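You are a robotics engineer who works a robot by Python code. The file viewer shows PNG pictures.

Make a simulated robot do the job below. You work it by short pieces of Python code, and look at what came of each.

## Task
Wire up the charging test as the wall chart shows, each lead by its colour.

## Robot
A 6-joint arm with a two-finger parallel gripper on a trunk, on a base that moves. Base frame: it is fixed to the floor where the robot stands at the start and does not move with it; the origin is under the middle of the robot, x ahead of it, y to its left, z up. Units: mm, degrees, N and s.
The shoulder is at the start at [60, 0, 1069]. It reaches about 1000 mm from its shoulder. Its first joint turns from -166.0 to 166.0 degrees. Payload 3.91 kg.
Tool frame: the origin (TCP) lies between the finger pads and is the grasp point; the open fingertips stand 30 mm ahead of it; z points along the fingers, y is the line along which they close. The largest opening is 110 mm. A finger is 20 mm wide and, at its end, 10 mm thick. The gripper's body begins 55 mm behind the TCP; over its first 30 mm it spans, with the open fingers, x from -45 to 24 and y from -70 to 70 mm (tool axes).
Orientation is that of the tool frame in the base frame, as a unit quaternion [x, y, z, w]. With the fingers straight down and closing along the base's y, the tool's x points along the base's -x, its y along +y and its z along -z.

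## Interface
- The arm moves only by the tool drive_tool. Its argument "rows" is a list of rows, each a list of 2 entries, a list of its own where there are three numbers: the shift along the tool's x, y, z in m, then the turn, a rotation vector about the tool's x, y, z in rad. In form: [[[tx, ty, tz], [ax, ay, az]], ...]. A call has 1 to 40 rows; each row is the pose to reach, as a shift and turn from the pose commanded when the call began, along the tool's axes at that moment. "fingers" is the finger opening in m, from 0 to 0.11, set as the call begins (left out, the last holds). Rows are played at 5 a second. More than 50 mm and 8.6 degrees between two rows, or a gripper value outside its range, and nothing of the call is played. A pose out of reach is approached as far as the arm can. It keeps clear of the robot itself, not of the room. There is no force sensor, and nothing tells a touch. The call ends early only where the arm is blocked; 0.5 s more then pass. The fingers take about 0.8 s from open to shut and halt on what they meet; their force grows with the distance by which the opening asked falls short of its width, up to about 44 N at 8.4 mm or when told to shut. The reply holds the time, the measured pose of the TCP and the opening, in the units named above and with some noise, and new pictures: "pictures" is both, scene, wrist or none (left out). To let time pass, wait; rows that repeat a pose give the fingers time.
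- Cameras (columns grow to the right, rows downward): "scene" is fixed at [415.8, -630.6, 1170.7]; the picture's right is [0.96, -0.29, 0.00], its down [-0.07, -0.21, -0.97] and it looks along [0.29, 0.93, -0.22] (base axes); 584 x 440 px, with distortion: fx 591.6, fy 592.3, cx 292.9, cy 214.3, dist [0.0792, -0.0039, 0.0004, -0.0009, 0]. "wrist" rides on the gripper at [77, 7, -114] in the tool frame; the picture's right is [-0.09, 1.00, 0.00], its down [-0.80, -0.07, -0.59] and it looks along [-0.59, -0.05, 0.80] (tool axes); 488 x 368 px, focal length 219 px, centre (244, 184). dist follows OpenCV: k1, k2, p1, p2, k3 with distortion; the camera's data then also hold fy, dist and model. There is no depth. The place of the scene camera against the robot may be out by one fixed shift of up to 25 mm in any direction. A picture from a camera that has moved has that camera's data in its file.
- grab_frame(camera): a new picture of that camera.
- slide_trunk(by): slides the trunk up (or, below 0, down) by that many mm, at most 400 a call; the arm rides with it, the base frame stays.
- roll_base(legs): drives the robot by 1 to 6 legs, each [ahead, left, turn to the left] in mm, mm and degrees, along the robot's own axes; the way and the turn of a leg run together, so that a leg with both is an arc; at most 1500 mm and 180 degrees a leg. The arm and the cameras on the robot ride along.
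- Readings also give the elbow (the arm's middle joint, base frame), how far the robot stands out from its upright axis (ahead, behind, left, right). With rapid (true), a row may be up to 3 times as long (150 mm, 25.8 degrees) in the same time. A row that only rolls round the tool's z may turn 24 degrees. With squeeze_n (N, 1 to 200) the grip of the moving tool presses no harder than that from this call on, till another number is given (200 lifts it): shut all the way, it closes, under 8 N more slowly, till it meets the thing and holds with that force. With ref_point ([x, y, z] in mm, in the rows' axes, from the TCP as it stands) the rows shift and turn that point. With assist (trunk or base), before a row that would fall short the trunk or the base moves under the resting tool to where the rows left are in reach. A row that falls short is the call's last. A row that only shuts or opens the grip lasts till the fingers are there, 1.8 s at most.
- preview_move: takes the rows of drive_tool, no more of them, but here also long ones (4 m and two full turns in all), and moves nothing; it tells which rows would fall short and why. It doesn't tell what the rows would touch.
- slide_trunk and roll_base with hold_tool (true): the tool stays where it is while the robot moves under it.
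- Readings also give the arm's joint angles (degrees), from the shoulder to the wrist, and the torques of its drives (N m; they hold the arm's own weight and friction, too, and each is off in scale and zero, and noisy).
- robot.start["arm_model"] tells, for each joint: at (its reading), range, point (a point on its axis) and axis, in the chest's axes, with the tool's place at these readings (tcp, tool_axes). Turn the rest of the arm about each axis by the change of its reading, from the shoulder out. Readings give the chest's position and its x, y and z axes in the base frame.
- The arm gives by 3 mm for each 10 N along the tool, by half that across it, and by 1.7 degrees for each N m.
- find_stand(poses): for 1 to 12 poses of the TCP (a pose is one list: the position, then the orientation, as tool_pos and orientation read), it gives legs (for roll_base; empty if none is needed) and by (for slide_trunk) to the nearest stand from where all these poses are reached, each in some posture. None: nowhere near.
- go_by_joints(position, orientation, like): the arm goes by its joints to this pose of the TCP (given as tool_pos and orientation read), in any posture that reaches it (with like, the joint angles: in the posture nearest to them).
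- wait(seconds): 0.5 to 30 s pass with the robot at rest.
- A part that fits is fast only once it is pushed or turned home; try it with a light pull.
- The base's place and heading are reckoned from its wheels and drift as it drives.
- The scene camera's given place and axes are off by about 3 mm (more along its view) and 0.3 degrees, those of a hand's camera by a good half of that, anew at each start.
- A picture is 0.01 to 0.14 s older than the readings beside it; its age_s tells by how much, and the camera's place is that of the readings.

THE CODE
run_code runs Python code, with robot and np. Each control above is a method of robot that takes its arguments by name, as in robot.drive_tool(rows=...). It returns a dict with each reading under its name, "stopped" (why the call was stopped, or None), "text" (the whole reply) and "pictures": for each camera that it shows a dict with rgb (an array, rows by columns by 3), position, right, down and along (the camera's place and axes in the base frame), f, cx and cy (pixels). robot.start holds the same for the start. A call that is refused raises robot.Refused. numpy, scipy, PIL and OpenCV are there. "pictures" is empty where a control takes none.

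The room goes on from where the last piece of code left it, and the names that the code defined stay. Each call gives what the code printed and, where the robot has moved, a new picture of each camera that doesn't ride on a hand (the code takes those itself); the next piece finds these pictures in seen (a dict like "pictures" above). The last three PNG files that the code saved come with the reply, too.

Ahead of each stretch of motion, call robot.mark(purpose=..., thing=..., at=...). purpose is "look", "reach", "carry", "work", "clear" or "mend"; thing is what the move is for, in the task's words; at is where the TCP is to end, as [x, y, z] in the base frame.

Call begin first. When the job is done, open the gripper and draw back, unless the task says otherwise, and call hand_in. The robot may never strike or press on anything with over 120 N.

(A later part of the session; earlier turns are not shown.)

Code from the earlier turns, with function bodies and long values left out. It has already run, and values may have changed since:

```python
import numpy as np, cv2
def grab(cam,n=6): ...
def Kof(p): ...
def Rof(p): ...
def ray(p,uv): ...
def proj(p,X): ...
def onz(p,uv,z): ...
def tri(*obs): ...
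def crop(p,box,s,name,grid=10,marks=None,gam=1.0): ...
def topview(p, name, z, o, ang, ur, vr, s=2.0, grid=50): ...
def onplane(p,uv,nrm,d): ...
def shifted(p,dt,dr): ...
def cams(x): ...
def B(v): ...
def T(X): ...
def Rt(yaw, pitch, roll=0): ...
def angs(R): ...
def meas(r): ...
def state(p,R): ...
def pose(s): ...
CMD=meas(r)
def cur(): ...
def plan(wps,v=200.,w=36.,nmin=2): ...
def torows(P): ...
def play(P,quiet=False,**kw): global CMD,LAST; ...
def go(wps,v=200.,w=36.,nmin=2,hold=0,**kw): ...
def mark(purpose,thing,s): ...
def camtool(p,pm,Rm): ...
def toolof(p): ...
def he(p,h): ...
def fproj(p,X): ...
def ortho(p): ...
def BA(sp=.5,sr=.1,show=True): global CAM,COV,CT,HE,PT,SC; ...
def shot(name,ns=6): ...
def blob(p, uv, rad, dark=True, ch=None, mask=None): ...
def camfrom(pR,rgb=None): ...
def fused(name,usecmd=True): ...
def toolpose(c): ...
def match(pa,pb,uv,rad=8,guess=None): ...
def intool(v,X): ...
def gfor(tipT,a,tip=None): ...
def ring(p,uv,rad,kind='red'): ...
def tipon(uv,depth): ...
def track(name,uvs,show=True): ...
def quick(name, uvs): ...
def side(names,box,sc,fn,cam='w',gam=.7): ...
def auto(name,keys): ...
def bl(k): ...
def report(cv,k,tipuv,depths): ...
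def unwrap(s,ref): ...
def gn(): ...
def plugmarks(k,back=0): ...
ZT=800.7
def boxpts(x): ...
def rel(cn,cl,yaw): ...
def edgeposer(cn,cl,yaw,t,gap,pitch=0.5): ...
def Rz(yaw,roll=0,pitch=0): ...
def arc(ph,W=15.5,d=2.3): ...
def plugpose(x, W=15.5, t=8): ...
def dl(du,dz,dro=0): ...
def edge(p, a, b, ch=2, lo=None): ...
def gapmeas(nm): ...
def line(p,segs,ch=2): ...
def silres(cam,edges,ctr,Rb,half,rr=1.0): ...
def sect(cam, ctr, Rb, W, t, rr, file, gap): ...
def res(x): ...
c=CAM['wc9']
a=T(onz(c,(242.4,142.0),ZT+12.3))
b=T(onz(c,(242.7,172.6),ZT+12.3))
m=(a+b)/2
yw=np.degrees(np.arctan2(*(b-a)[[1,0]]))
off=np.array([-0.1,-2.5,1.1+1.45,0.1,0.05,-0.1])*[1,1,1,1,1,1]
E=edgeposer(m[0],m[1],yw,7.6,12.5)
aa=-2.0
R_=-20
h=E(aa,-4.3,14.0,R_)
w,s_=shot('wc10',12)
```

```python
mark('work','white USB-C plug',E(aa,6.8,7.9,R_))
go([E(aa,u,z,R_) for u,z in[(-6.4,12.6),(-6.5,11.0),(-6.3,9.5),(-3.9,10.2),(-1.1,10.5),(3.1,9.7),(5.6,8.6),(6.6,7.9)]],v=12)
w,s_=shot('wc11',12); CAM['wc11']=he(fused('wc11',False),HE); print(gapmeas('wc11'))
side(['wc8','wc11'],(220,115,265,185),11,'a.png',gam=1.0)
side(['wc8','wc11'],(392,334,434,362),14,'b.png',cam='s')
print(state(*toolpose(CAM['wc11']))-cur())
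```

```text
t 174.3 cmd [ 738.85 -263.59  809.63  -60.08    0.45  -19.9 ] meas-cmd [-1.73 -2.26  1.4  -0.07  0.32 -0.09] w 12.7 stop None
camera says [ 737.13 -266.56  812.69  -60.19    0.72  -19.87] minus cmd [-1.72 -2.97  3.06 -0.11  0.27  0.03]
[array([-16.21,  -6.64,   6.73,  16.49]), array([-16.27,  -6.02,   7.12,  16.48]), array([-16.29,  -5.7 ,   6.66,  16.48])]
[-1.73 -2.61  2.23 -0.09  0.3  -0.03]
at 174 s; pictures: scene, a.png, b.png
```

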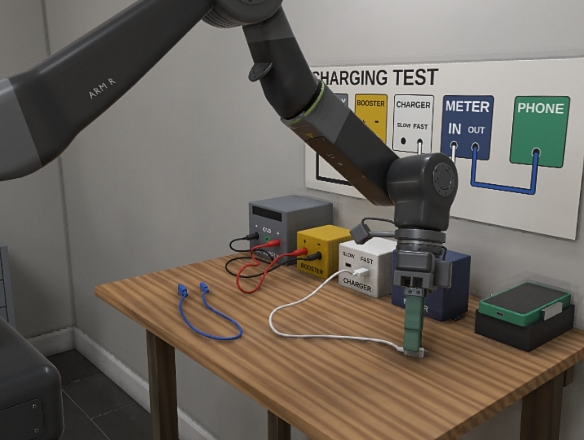

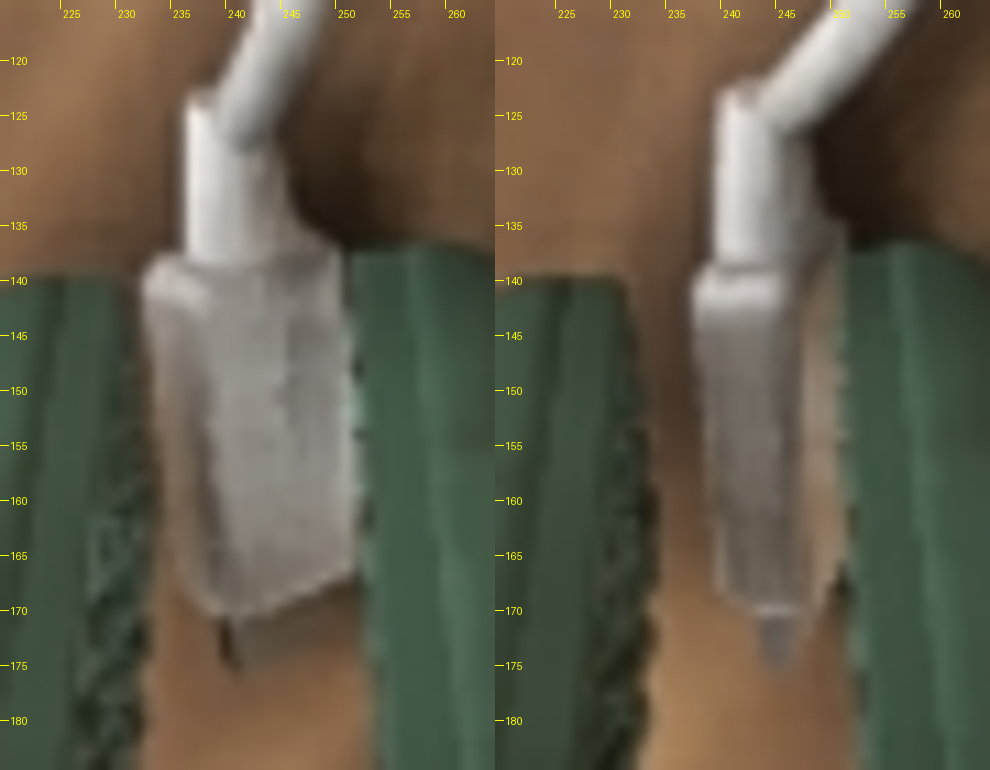

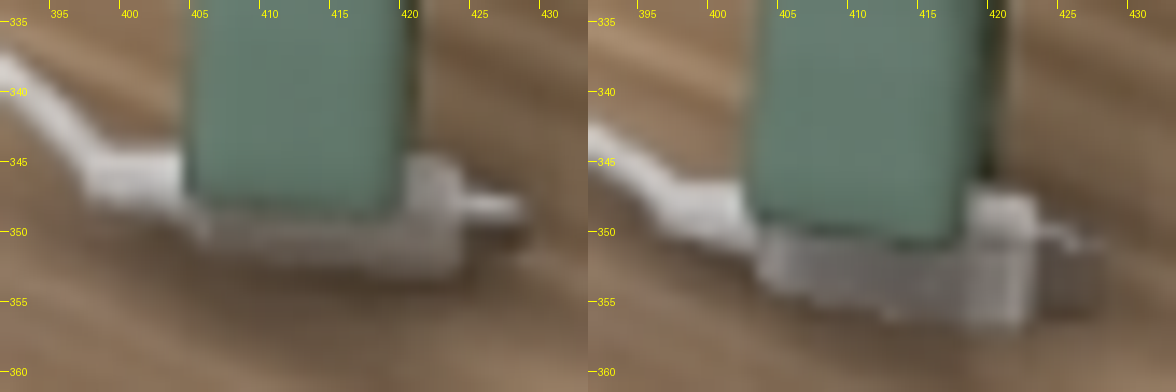

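```python
c=CAM['wc11']; a=T(onz(c,(241.9,140.3),ZT+12.3)); b=T(onz(c,(243.5,170.2),ZT+12.3)); m=(a+b)/2; yw=np.degrees(np.arctan2(*(b-a)[[1,0]])); print(a,b,m,yw,np.linalg.norm(a-b))
off=np.array([-0.9,-2.7,1.5-1.45,-0.05,0.3,-0.1])
E=edgeposer(m[0],m[1],yw,7.6,12.3); aa=-2.0; R_=-26
h=E(aa,-3.9,13.6,R_); mark('mend','white USB-C plug',h); print(h-cur())
go([cur()+[0,0,6.5,0,0,-1],E(aa,-2.5,15.2,-24),h],v=16,w=16,hold=1)
w,s_=shot('wc12',12); CAM['wc12']=he(fused('wc12',False),HE); print(gapmeas('wc12'))
crop(w,(205,110,265,180),13,'a.png',grid=5,gam=.9)
crop(s_,(385,325,445,365),14,'b.png',grid=5,gam=.9)
print(state(*toolpose(CAM['wc12']))-cur())
```

```text
[ 733.03 -256.27  813.  ] [ 744.5  -278.63  813.  ] [ 738.76 -267.45  813.  ] -62.85225104776317 25.12929255629061
[ 6.06  3.81  4.62 -2.72 -0.25 -6.  ]
t 175.8 cmd [ 744.92 -259.78  814.25  -62.8     0.2   -25.9 ] meas-cmd [-1.65 -3.62  1.6  -0.23  0.29 -0.19] w 12.7 stop None
camera says [ 745.06 -263.52  816.03  -63.01    0.4   -26.  ] minus cmd [ 0.14 -3.74  1.78 -0.21  0.2  -0.1 ]
[array([-16.07,  -6.41,   6.05,  16.48]), array([-16.14,  -6.15,   6.3 ,  16.56]), array([-16.22,  -6.14,   5.81,  16.33])]
[-0.75 -3.68  1.69 -0.22  0.25 -0.14]
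at 176 s; pictures: scene, a.png, b.png
```

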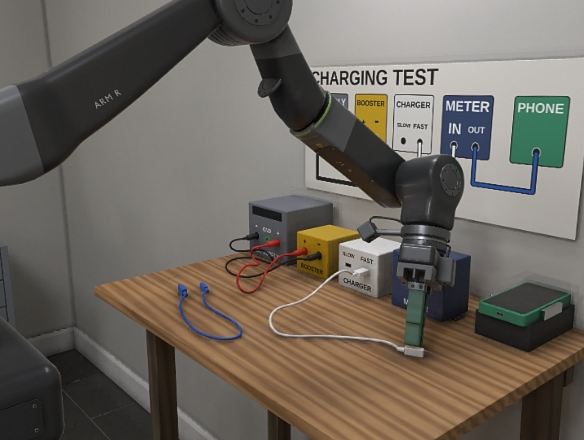

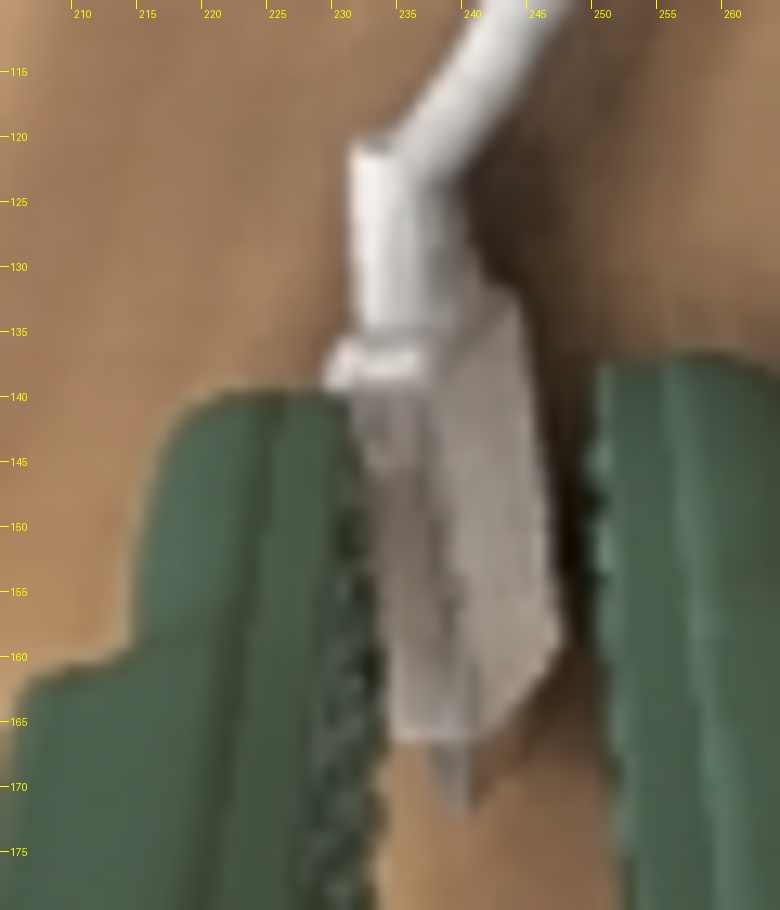

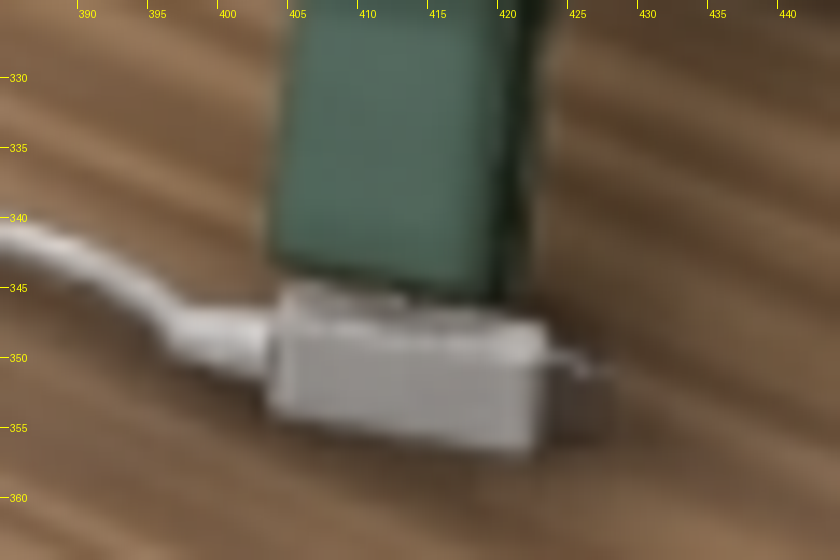

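```python
mark('work','white USB-C plug',E(aa,6,7.8,R_))
go([E(aa,u,z,R_) for u,z in[(-4.4,12.0),(-4.4,8.8),(-2.6,9.0),(-0.7,9.2),(3.0,8.7)]],v=12)
w,s_=shot('wc13',12); CAM['wc13']=he(fused('wc13',False),HE); print(gapmeas('wc13'))
side(['wc12','wc13'],(220,115,265,185),11,'a.png',gam=1.0)
side(['wc12','wc13'],(392,334,434,362),14,'b.png',cam='s')
print(state(*toolpose(CAM['wc13']))-cur())
```

```text
t 177.4 cmd [ 738.78 -262.92  809.35  -62.8     0.2   -25.9 ] meas-cmd [-0.71 -2.25  2.39 -0.25  0.41 -0.15] w 12.5 stop None
camera says [ 738.96 -265.24  813.21  -63.07    0.61  -26.11] minus cmd [ 0.19 -2.31  3.86 -0.27  0.41 -0.21]
[array([-16.31,  -6.55,   6.4 ,  16.47]), array([-16.32,  -6.18,   6.54,  16.57]), array([-16.3 ,  -5.98,   6.42,  16.57])]
[-0.26 -2.28  3.13 -0.26  0.41 -0.18]
at 178 s; pictures: scene, a.png, b.png
```

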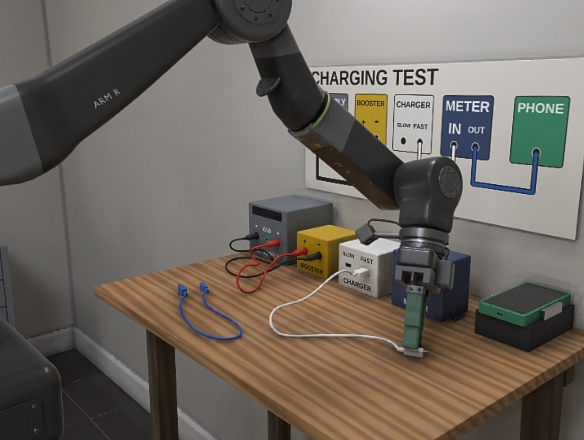

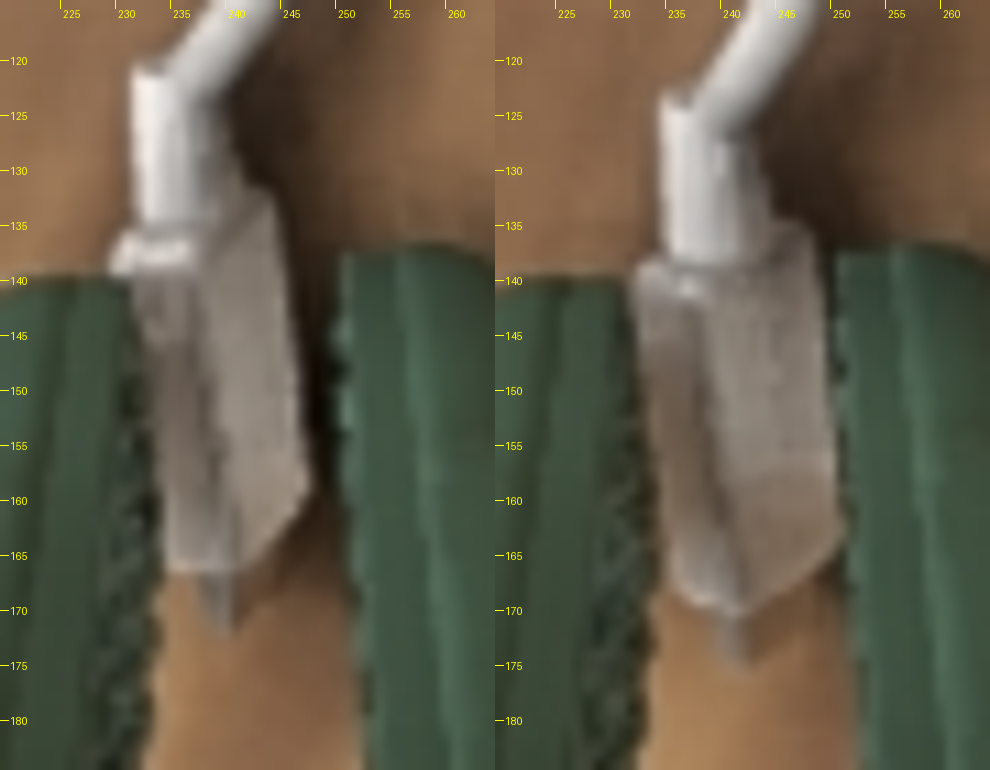

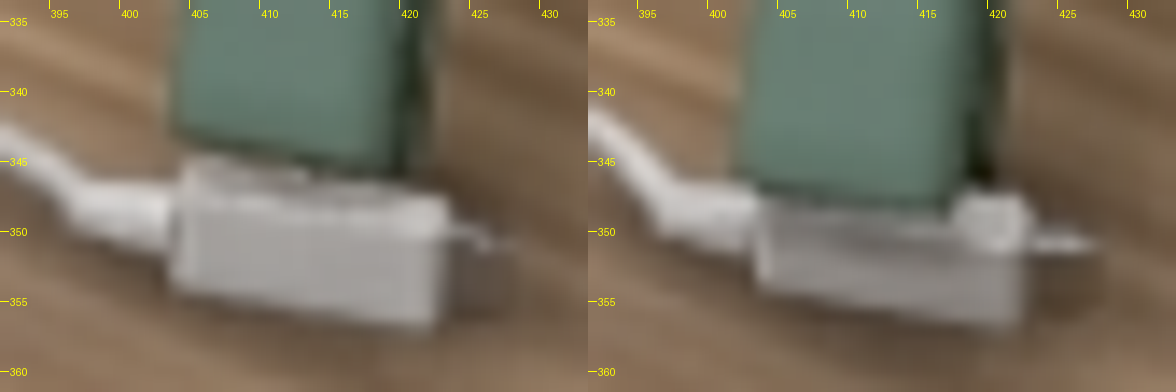

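```python
go([E(aa,u,z,ro) for u,z,ro in[(5.8,7.9,-25),(7.7,6.7,-21)]],v=10,w=14)
w,s_=shot('wc14',12); CAM['wc14']=he(fused('wc14',False),HE); print(gapmeas('wc14'))
side(['wc13','wc14'],(220,115,265,185),11,'a.png',gam=1.0)
side(['wc13','wc14'],(392,334,434,362),14,'b.png',cam='s')
print(state(*toolpose(CAM['wc14']))-cur())
```

```text
t 178.6 cmd [ 734.57 -265.08  807.95  -62.8     0.2   -20.9 ] meas-cmd [-0.43 -2.03  2.43 -0.06  0.26  0.03] w 12.5 stop None
camera says [ 734.63 -267.54  812.12  -62.68    0.53  -20.87] minus cmd [ 0.06 -2.46  4.17  0.12  0.33  0.03]
[array([-16.45,  -6.74,   6.94,  16.7 ]), array([-16.51,  -6.37,   7.2 ,  16.69]), array([-16.52,  -6.09,   6.68,  16.6 ])]
[-0.18 -2.24  3.3   0.03  0.29  0.03]
at 179 s; pictures: scene, a.png, b.png
```

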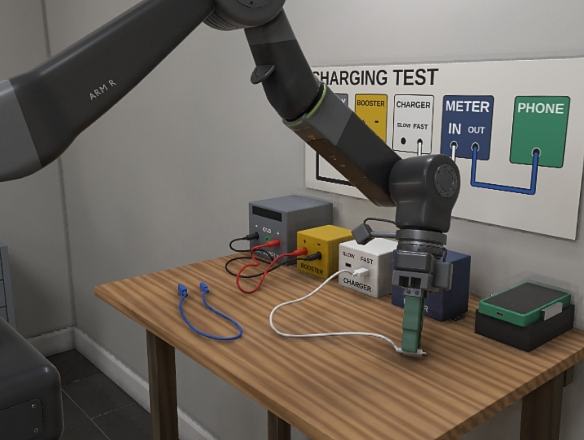

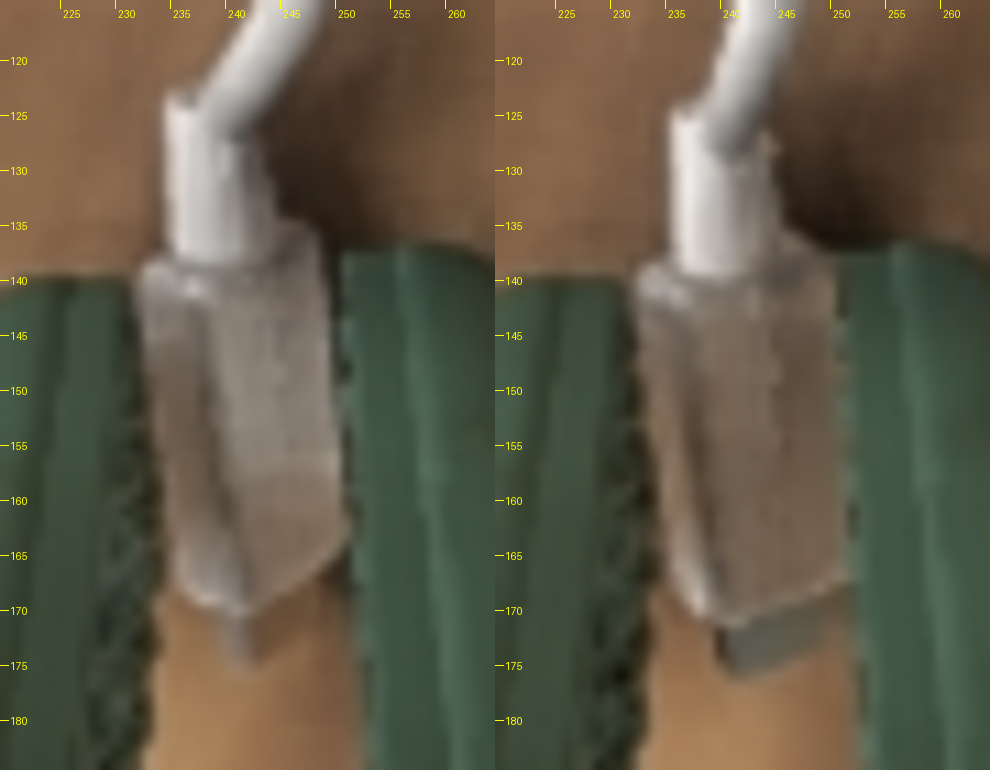

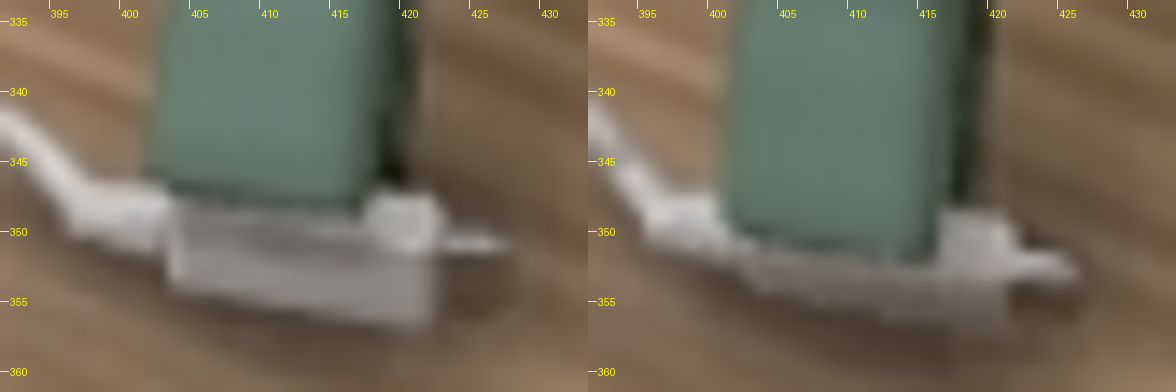

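```python
mark('work','white USB-C plug',E(aa,12.4,2.0,-3))
go([E(aa,u,z,ro) for u,z,ro in[(10.4,5.0,-13),(12.2,3.2,-6),(12.4,2.0,-3)]],v=9,w=14)
w,s_=shot('wc15',12); CAM['wc15']=he(fused('wc15',False),HE); print(gapmeas('wc15'))
side(['wc14','wc15'],(220,115,265,185),11,'a.png',gam=1.0)
side(['wc14','wc15'],(392,334,434,362),14,'b.png',cam='s')
print(state(*toolpose(CAM['wc15']))-cur())
```

```text
t 180.8 cmd [ 729.93 -267.46  805.32  -62.8     0.2    -2.9 ] meas-cmd [-1.01 -3.47  0.01 -0.06  0.33  0.05] w 12.5 stop None
camera says [ 729.47 -270.13  806.7   -62.83    0.5    -2.87] minus cmd [-0.46 -2.67  1.38 -0.03  0.3   0.03]
[array([-16.33,  -6.19,   7.09,  16.94]), array([-16.4 ,  -5.99,   7.27,  16.81]), array([-16.41,  -6.  ,   7.01,  16.76])]
[-0.74 -3.07  0.69 -0.05  0.31  0.04]
at 181 s; pictures: scene, a.png, b.png
```

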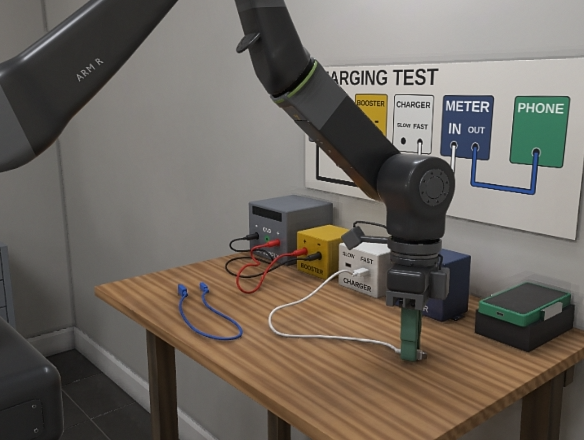

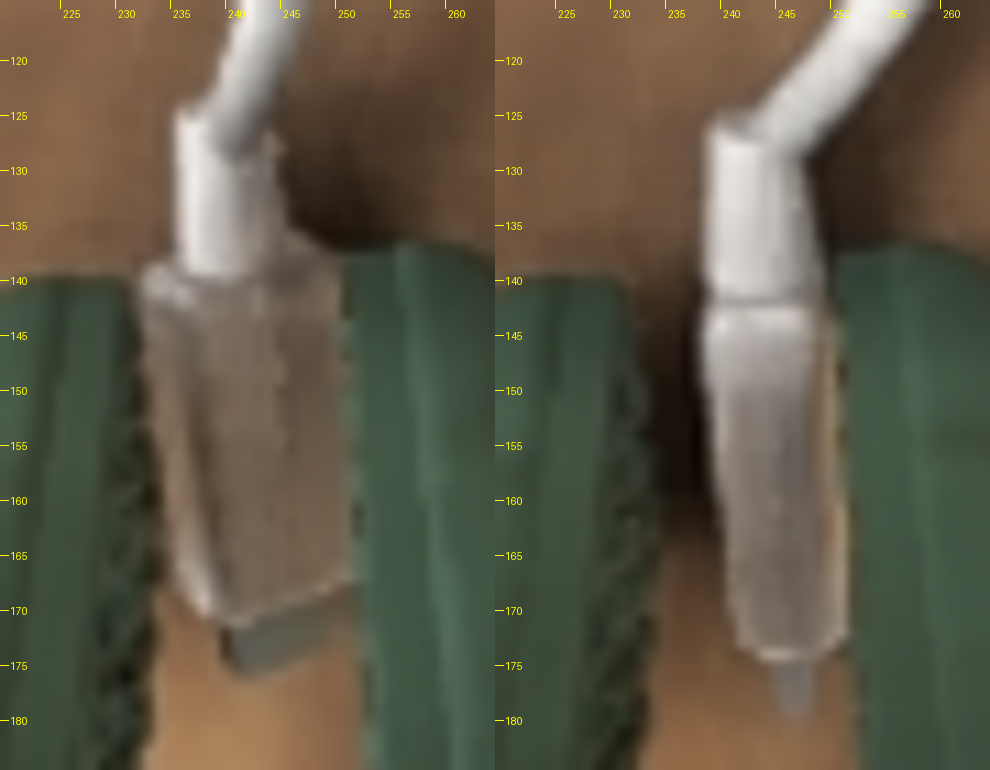

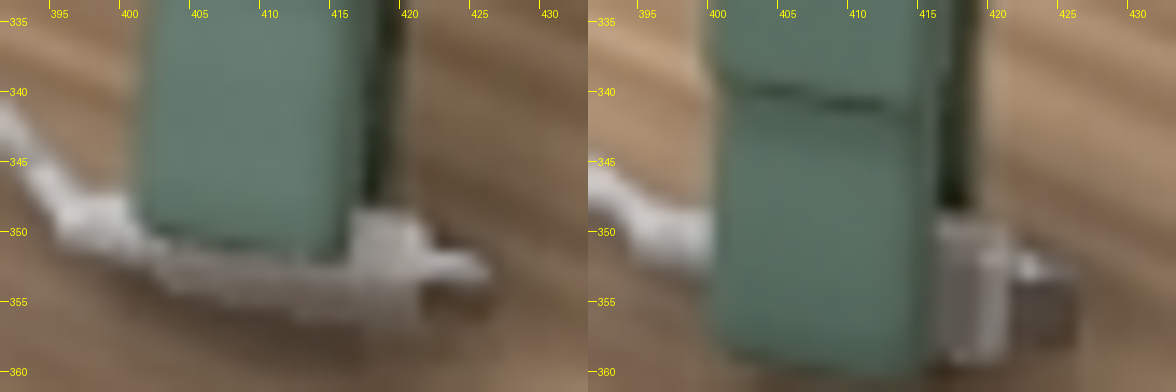

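```python
c=CAM['wc15']; a=T(onz(c,(243.6,142.7),ZT+12.2)); b=T(onz(c,(245.8,174.5),ZT+12.2)); m=(a+b)/2; yw=np.degrees(np.arctan2(*(b-a)[[1,0]])); print(a,b,m,yw,np.linalg.norm(a-b))
off=np.array([-0.6,-2.8,1.3,-0.05,0.3,0])
E=edgeposer(m[0],m[1],yw,7.8,12.65); aa=-2.0
def Pc(u,z,ro,s=4.5): return E(aa,u-s*np.cos(np.radians(ro)),z+s*np.sin(np.radians(ro)),ro)
h=Pc(-8.0,15.6,6); mark('mend','white USB-C plug',h); print(h-cur())
go([cur()+[0,0,12.5,0,0,1],Pc(-2,17.5,2),h],v=30,w=20,hold=1)
w,s_=shot('wc16',12); CAM['wc16']=he(fused('wc16',False),HE); print(gapmeas('wc16'))
bp=np.array(list(boxpts([m[0],m[1],yw,25,7.8,12.2]).values()))
crop(w,(205,110,265,180),13,'a.png',grid=5,gam=.9,marks=proj(CAM['wc16'],bp))
crop(s_,(385,325,445,365),14,'b.png',grid=5,gam=.9)
print(state(*toolpose(CAM['wc16']))-cur())
```

```text
[ 726.22 -259.25  812.9 ] [ 737.48 -282.63  812.9 ] [ 731.85 -270.94  812.9 ] -64.27590424428804 25.944332550121704
[14.75  7.46 13.79 -1.42 -0.    8.9 ]
t 182.7 cmd [ 744.68 -260.    819.11  -64.23    0.2     6.  ] meas-cmd [-1.28 -3.05  0.63  0.13  0.41 -0.03] w 12.5 stop None
camera says [ 744.72 -262.79  821.07  -64.08    0.56    5.85] minus cmd [ 0.04 -2.79  1.96  0.15  0.36 -0.15]
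[array([-16.39,  -6.03,   6.61,  16.77]), array([-16.42,  -5.6 ,   6.89,  16.77]), array([-16.46,  -5.28,   6.56,  16.72])]
[-0.62 -2.92  1.29  0.14  0.39 -0.09]
at 183 s; pictures: scene, a.png, b.png
```

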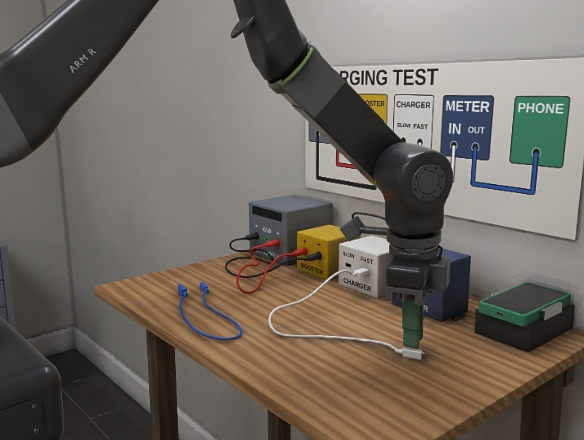

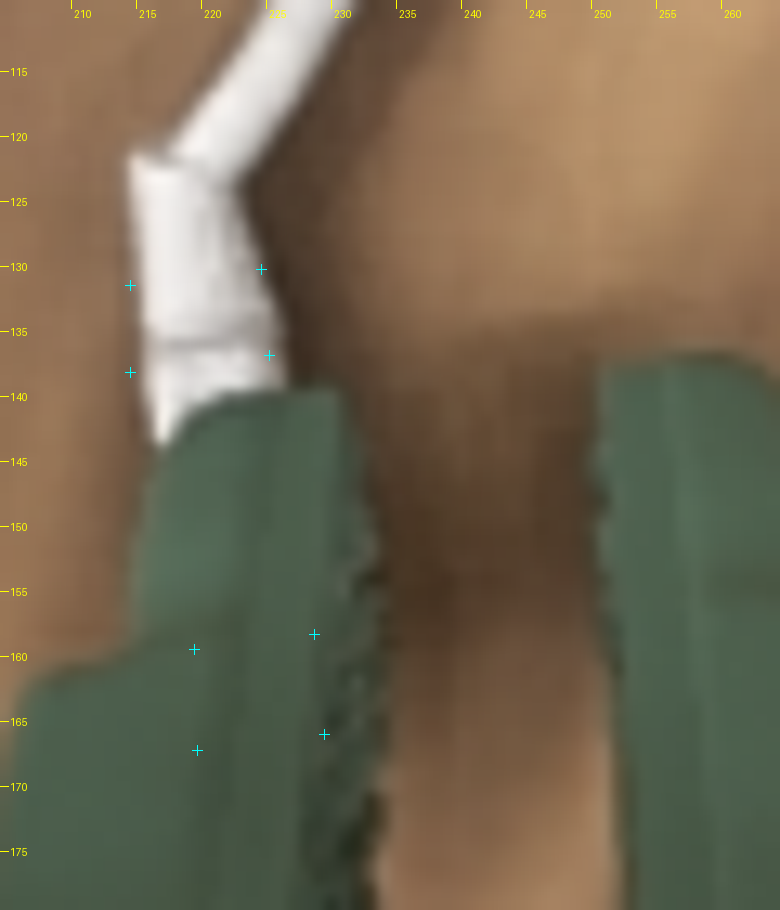

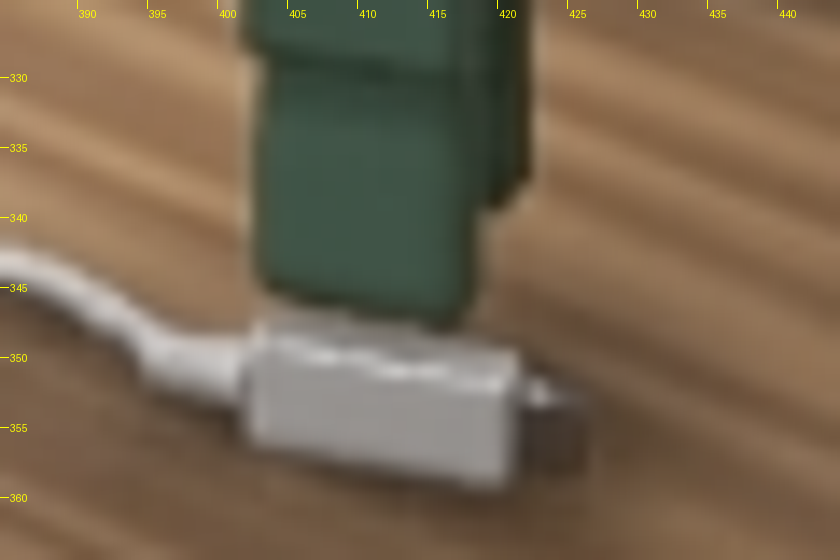

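```python
mark('work','white USB-C plug',Pc(9,9.5,-18))
go([Pc(u,z,ro) for u,z,ro in[(-8.6,13.4,6),(-8.2,11.3,6),(-6.5,11.8,5),(-4.5,12.3,0),(-0.7,12.7,-10),(3.3,12.2,-18)]],v=12,w=20)
w,s_=shot('wc17',12); CAM['wc17']=he(fused('wc17',False),HE); print(gapmeas('wc17'))
side(['wc16','wc17'],(205,110,260,180),10,'a.png',gam=1.0)
side(['wc16','wc17'],(390,336,432,364),14,'b.png',cam='s')
print(state(*toolpose(CAM['wc17']))-cur())
```

```text
t 185.0 cmd [ 735.2  -264.57  811.11  -64.23    0.2   -18.  ] meas-cmd [ 0.72 -1.85  3.15  0.08  0.16 -0.26] w 12.5 stop None
camera says [ 734.16 -267.59  816.01  -64.31    0.4   -18.15] minus cmd [-1.03 -3.02  4.9  -0.09  0.2  -0.15]
[array([-16.28,  -6.76,   5.96,  16.72]), array([-16.42,  -6.43,   6.28,  16.63]), array([-16.38,  -6.43,   5.98,  16.41])]
[-0.16 -2.43  4.03 -0.01  0.18 -0.2 ]
at 185 s; pictures: scene, a.png, b.png
```

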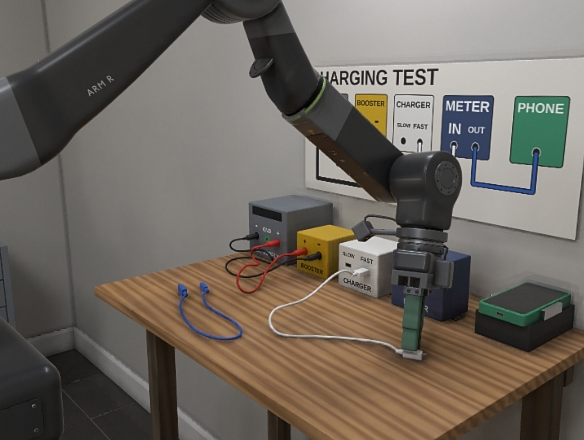

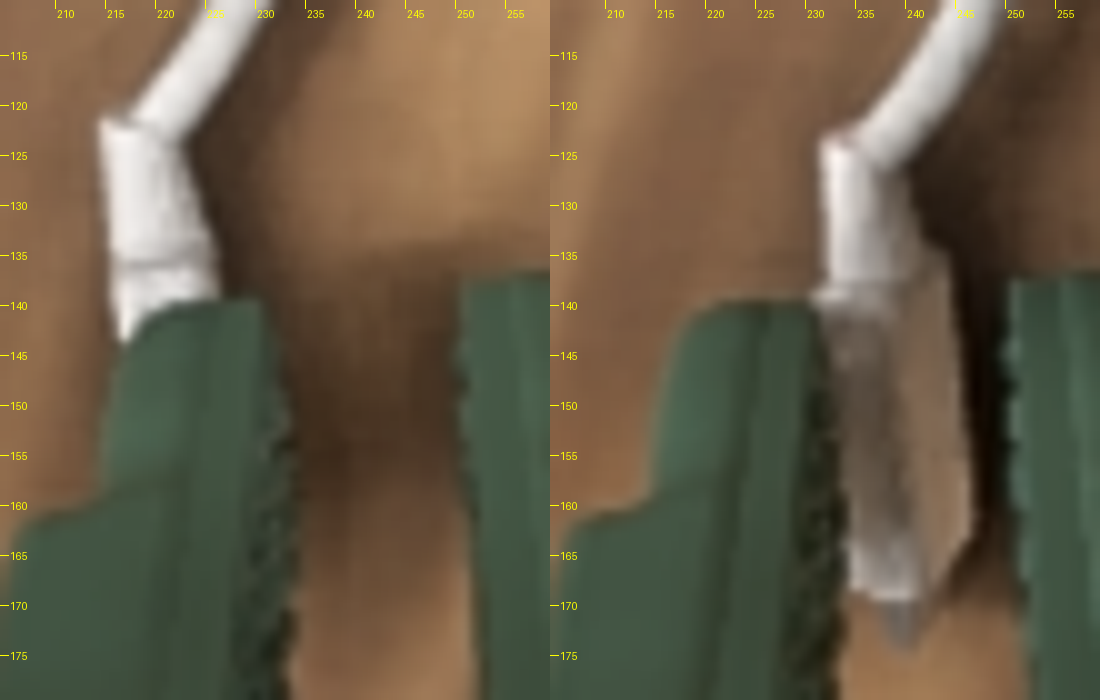

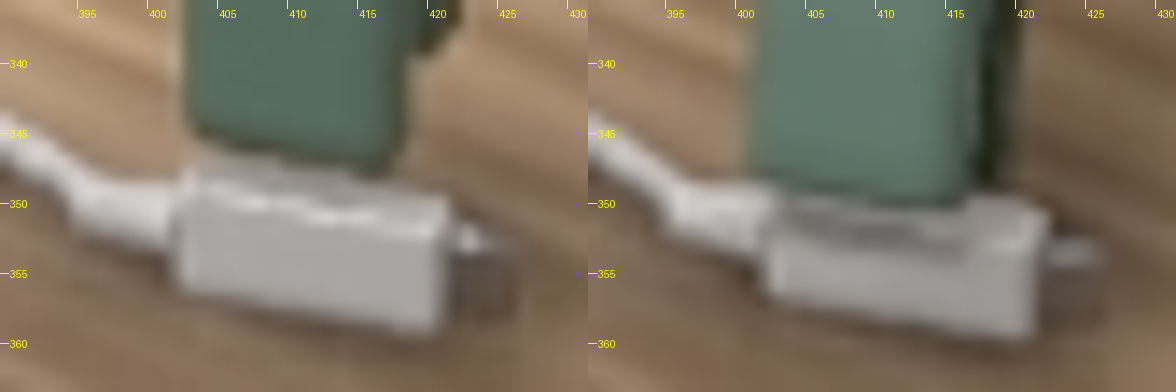

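```python
h=Pc(-12,13.0,-28); mark('mend','white USB-C plug',h)
go([Pc(3.0,18,-19),Pc(-6,18.5,-24)],v=25,w=20,quiet=True)
go([Pc(-11.5,15.5,-28),h],v=14,w=20,hold=1,fingers=13.3)
w,s_=shot('wc18',12); CAM['wc18']=he(fused('wc18',False),HE); print(gapmeas('wc18'))
bp=np.array(list(boxpts([m[0],m[1],yw,25,7.8,12.2]).values()))
crop(w,(205,110,265,180),13,'a.png',grid=5,gam=.9,marks=proj(CAM['wc18'],bp))
crop(s_,(385,325,445,365),14,'b.png',grid=5,gam=.9)
print(state(*toolpose(CAM['wc18']))-cur())
```

```text
t 187.4 cmd [ 748.75 -258.04  809.97  -64.23    0.2   -28.  ] meas-cmd [-0.08 -2.47  0.56 -0.12  0.25  0.13] w 12.5 stop None
camera says [ 747.69 -259.69  812.68  -64.31    0.33  -27.76] minus cmd [-1.06 -1.65  2.72 -0.09  0.13  0.24]
[array([-16.47,  -6.44,   6.65,  16.44]), array([-16.16,  -6.  ,   6.85,  16.5 ]), array([-16.17,  -5.47,   6.54,  16.24])]
[-0.57 -2.06  1.64 -0.1   0.19  0.19]
at 187 s; pictures: scene, a.png, b.png
```

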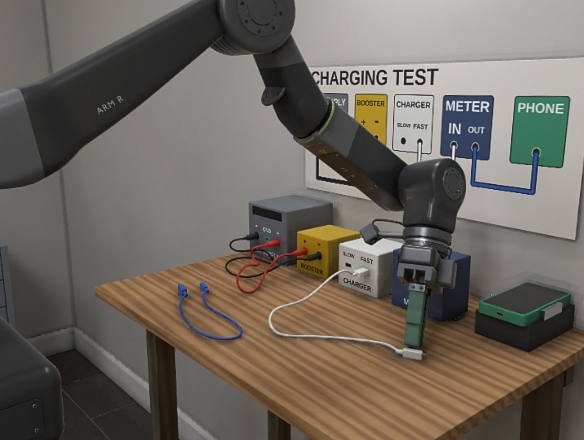

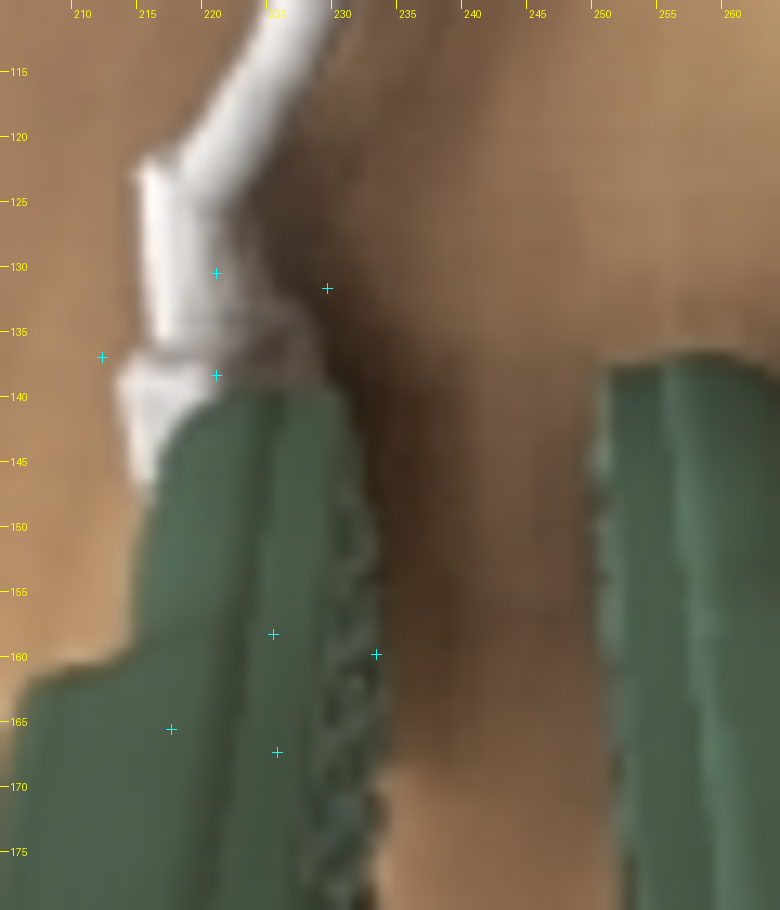

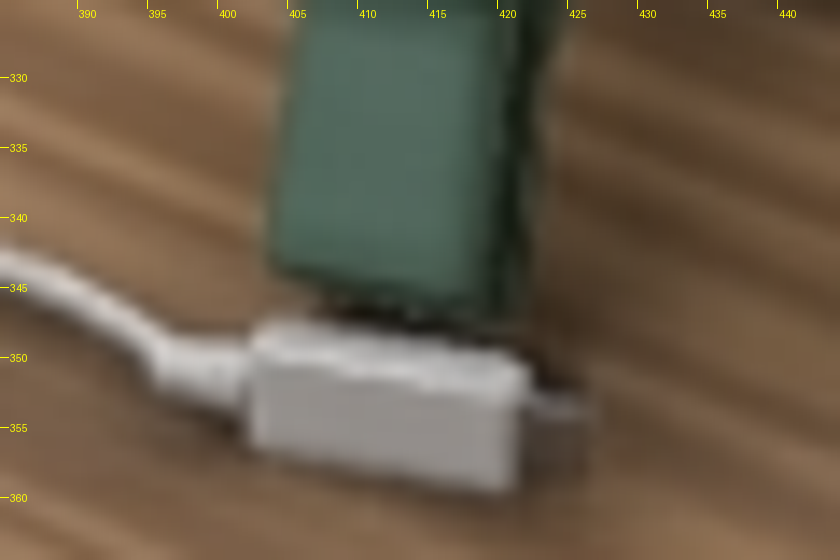

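```python
mark('work','white USB-C plug',Pc(9,9.5,-18))
go([Pc(u,z,ro) for u,z,ro in[(-10.5,12.5,-28),(-7.5,12.5,-28),(-4.0,12.7,-26)]],v=8,w=20)
w,s_=shot('wc19',12); CAM['wc19']=he(fused('wc19',False),HE)
side(['wc18','wc19'],(205,110,260,180),10,'a.png',gam=1.0)
side(['wc18','wc19'],(390,336,432,364),14,'b.png',cam='s')
print(state(*toolpose(CAM['wc19']))-cur())
```

```text
t 189.3 cmd [ 741.61 -261.48  810.05  -64.23    0.2   -26.  ] meas-cmd [-1.47 -3.46  0.92 -0.06  0.26 -0.2 ] w 12.5 stop None
camera says [ 741.1  -263.98  812.44  -64.4     0.55  -26.28] minus cmd [-0.51 -2.5   2.39 -0.18  0.35 -0.28]
[-0.99 -2.98  1.66 -0.12  0.3  -0.24]
at 189 s; pictures: scene, a.png, b.png
```

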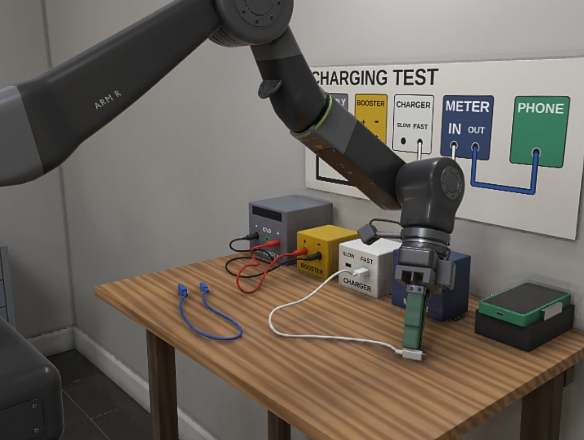

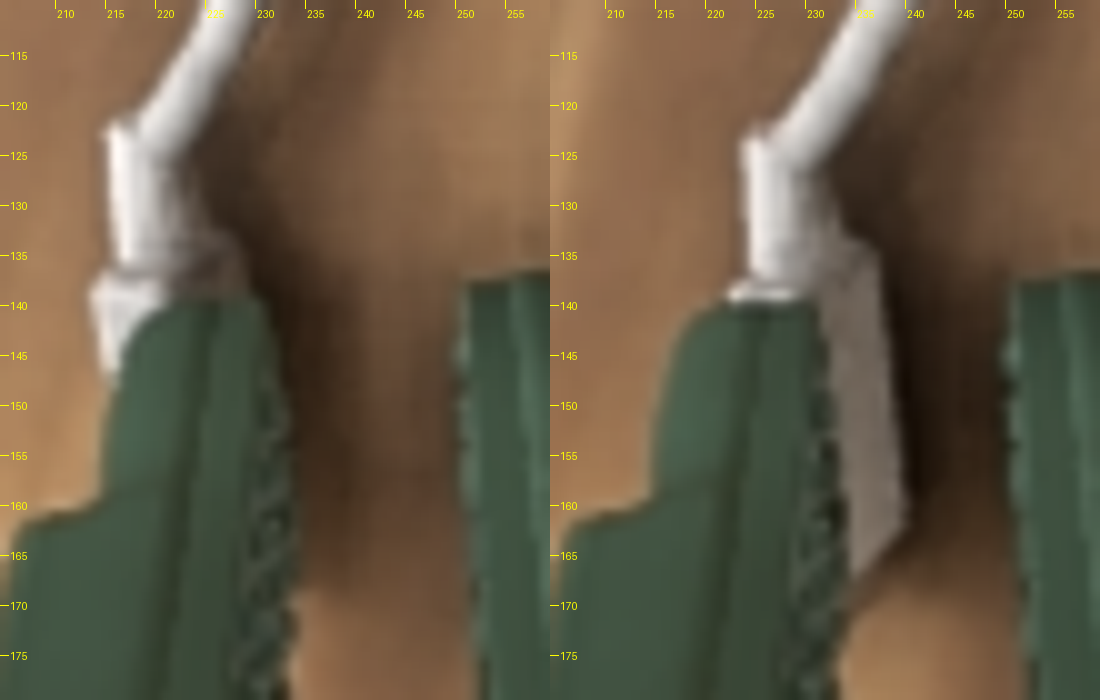

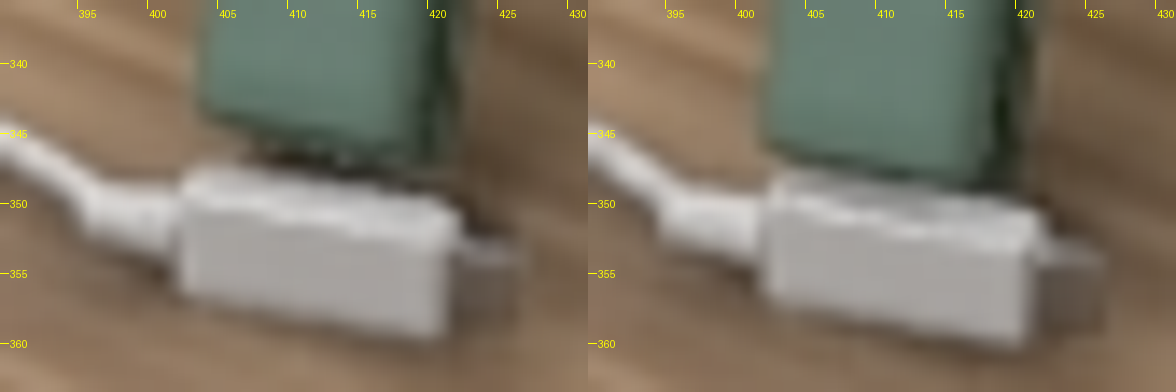

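```python
E1=E
def E(a,u,z,ro): return E1(a,u,z,ro,gap=13.5)
R_=-28; h=E(aa,-3.0,14.2,R_); mark('mend','white USB-C plug',h)
go([E(aa,-8.3,13.6,-26.5),E(aa,-6.5,14.6,-27)],v=14,w=20,quiet=True)
play([CMD],fingers=17.2,quiet=True)
go([h],v=10,w=20,hold=1,fingers=13.5)
w,s_=shot('wc20',12); CAM['wc20']=he(fused('wc20',False),HE); print(gapmeas('wc20'))
side(['wc12','wc20'],(215,110,265,180),11,'a.png',gam=1.0)
side(['wc12','wc20'],(390,336,432,364),14,'b.png',cam='s')
print(state(*toolpose(CAM['wc20']))-cur())
```

```text
t 192.0 cmd [ 737.4  -263.51  813.08  -64.23    0.2   -28.  ] meas-cmd [-1.18 -2.8  -0.12 -0.22  0.21  0.  ] w 13.6 stop None
camera says [ 737.35 -265.54  814.4   -64.39    0.29  -27.97] minus cmd [-0.04 -2.03  1.32 -0.16  0.09  0.03]
[array([-16.63,  -6.48,   6.48,  16.88]), array([-16.76,  -6.23,   6.78,  16.92]), array([-16.67,  -5.97,   6.6 ,  16.78])]
[-0.61 -2.42  0.6  -0.19  0.15  0.01]
at 192 s; pictures: scene, a.png, b.png
```

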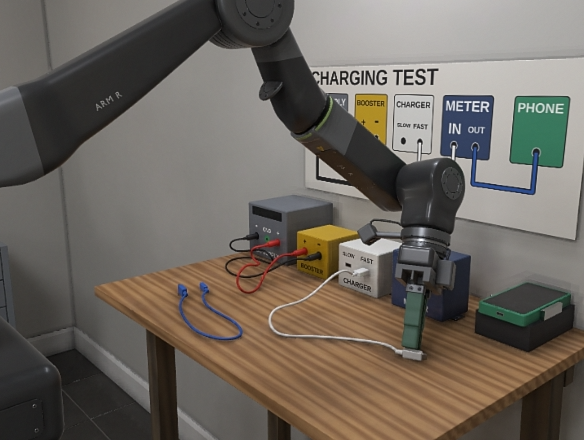

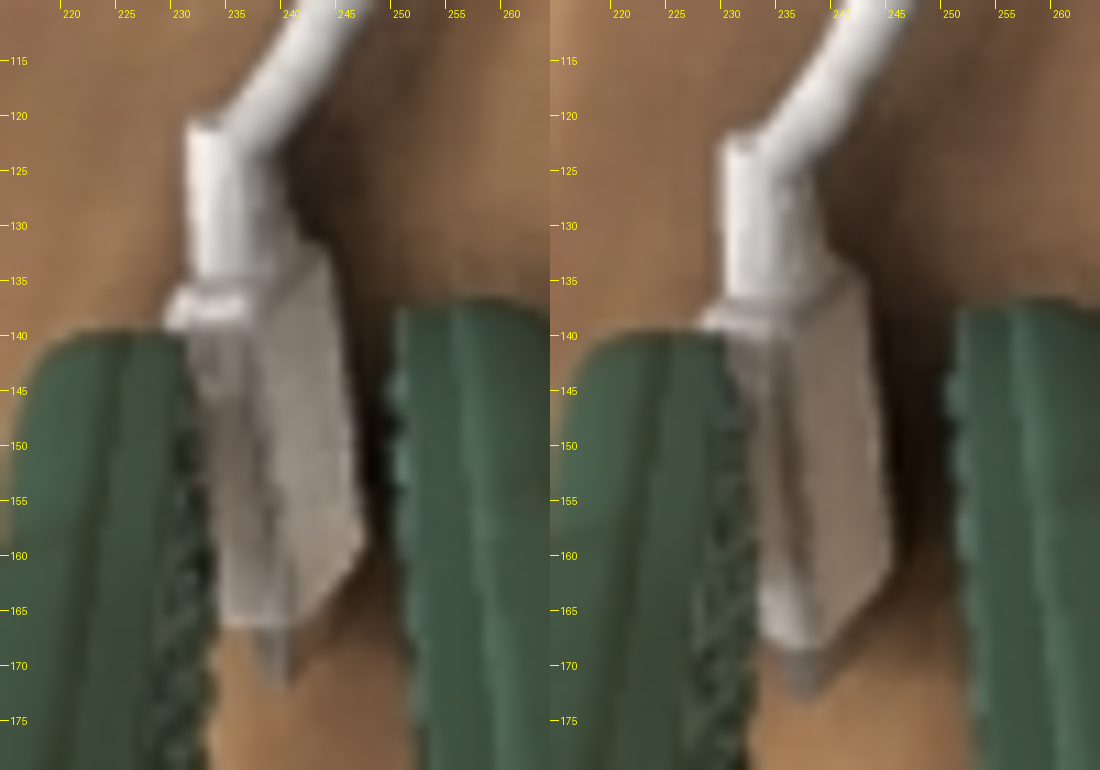

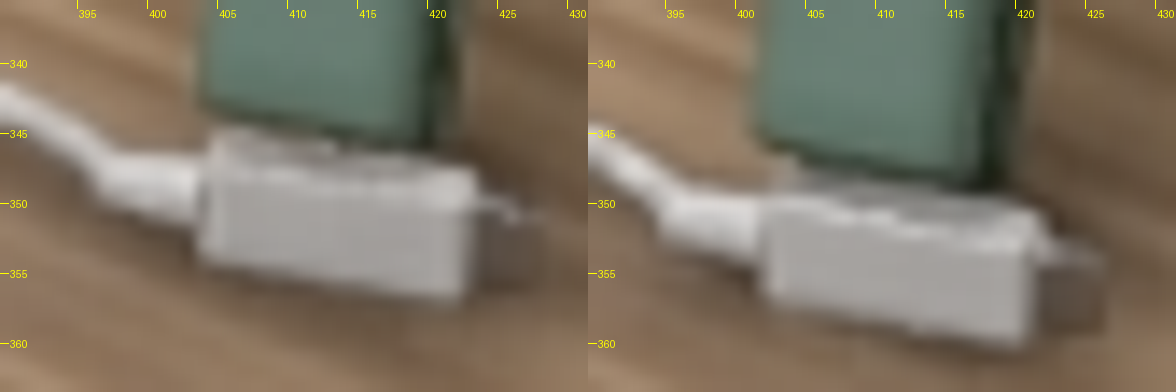

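```python
mark('work','white USB-C plug',E(aa,7,8.8,R_))
go([E(aa,u,z,R_) for u,z in[(-2.8,12.4),(-2.2,10.4),(1.2,10.2),(5.6,9.3)]],v=11)
w,s_=shot('wc21',12); CAM['wc21']=he(fused('wc21',False),HE); print(gapmeas('wc21'))
side(['wc13','wc21'],(220,115,265,185),11,'a.png',gam=1.0)
side(['wc13','wc21'],(390,336,432,364),14,'b.png',cam='s')
print(state(*toolpose(CAM['wc21']))-cur())
```

```text
t 193.6 cmd [ 729.65 -267.24  808.18  -64.23    0.2   -28.  ] meas-cmd [-0.11 -1.6   3.08 -0.22  0.21  0.  ] w 13.5 stop None
camera says [ 730.53 -268.86  811.37  -64.33    0.19  -28.04] minus cmd [ 0.88 -1.61  3.19 -0.11 -0.01 -0.04]
[array([-16.58,  -7.11,   7.25,  16.77]), array([-16.6 ,  -6.85,   7.43,  16.73]), array([-16.52,  -6.56,   7.33,  16.57])]
[ 0.39 -1.61  3.13 -0.16  0.1  -0.02]
at 194 s; pictures: scene, a.png, b.png
```

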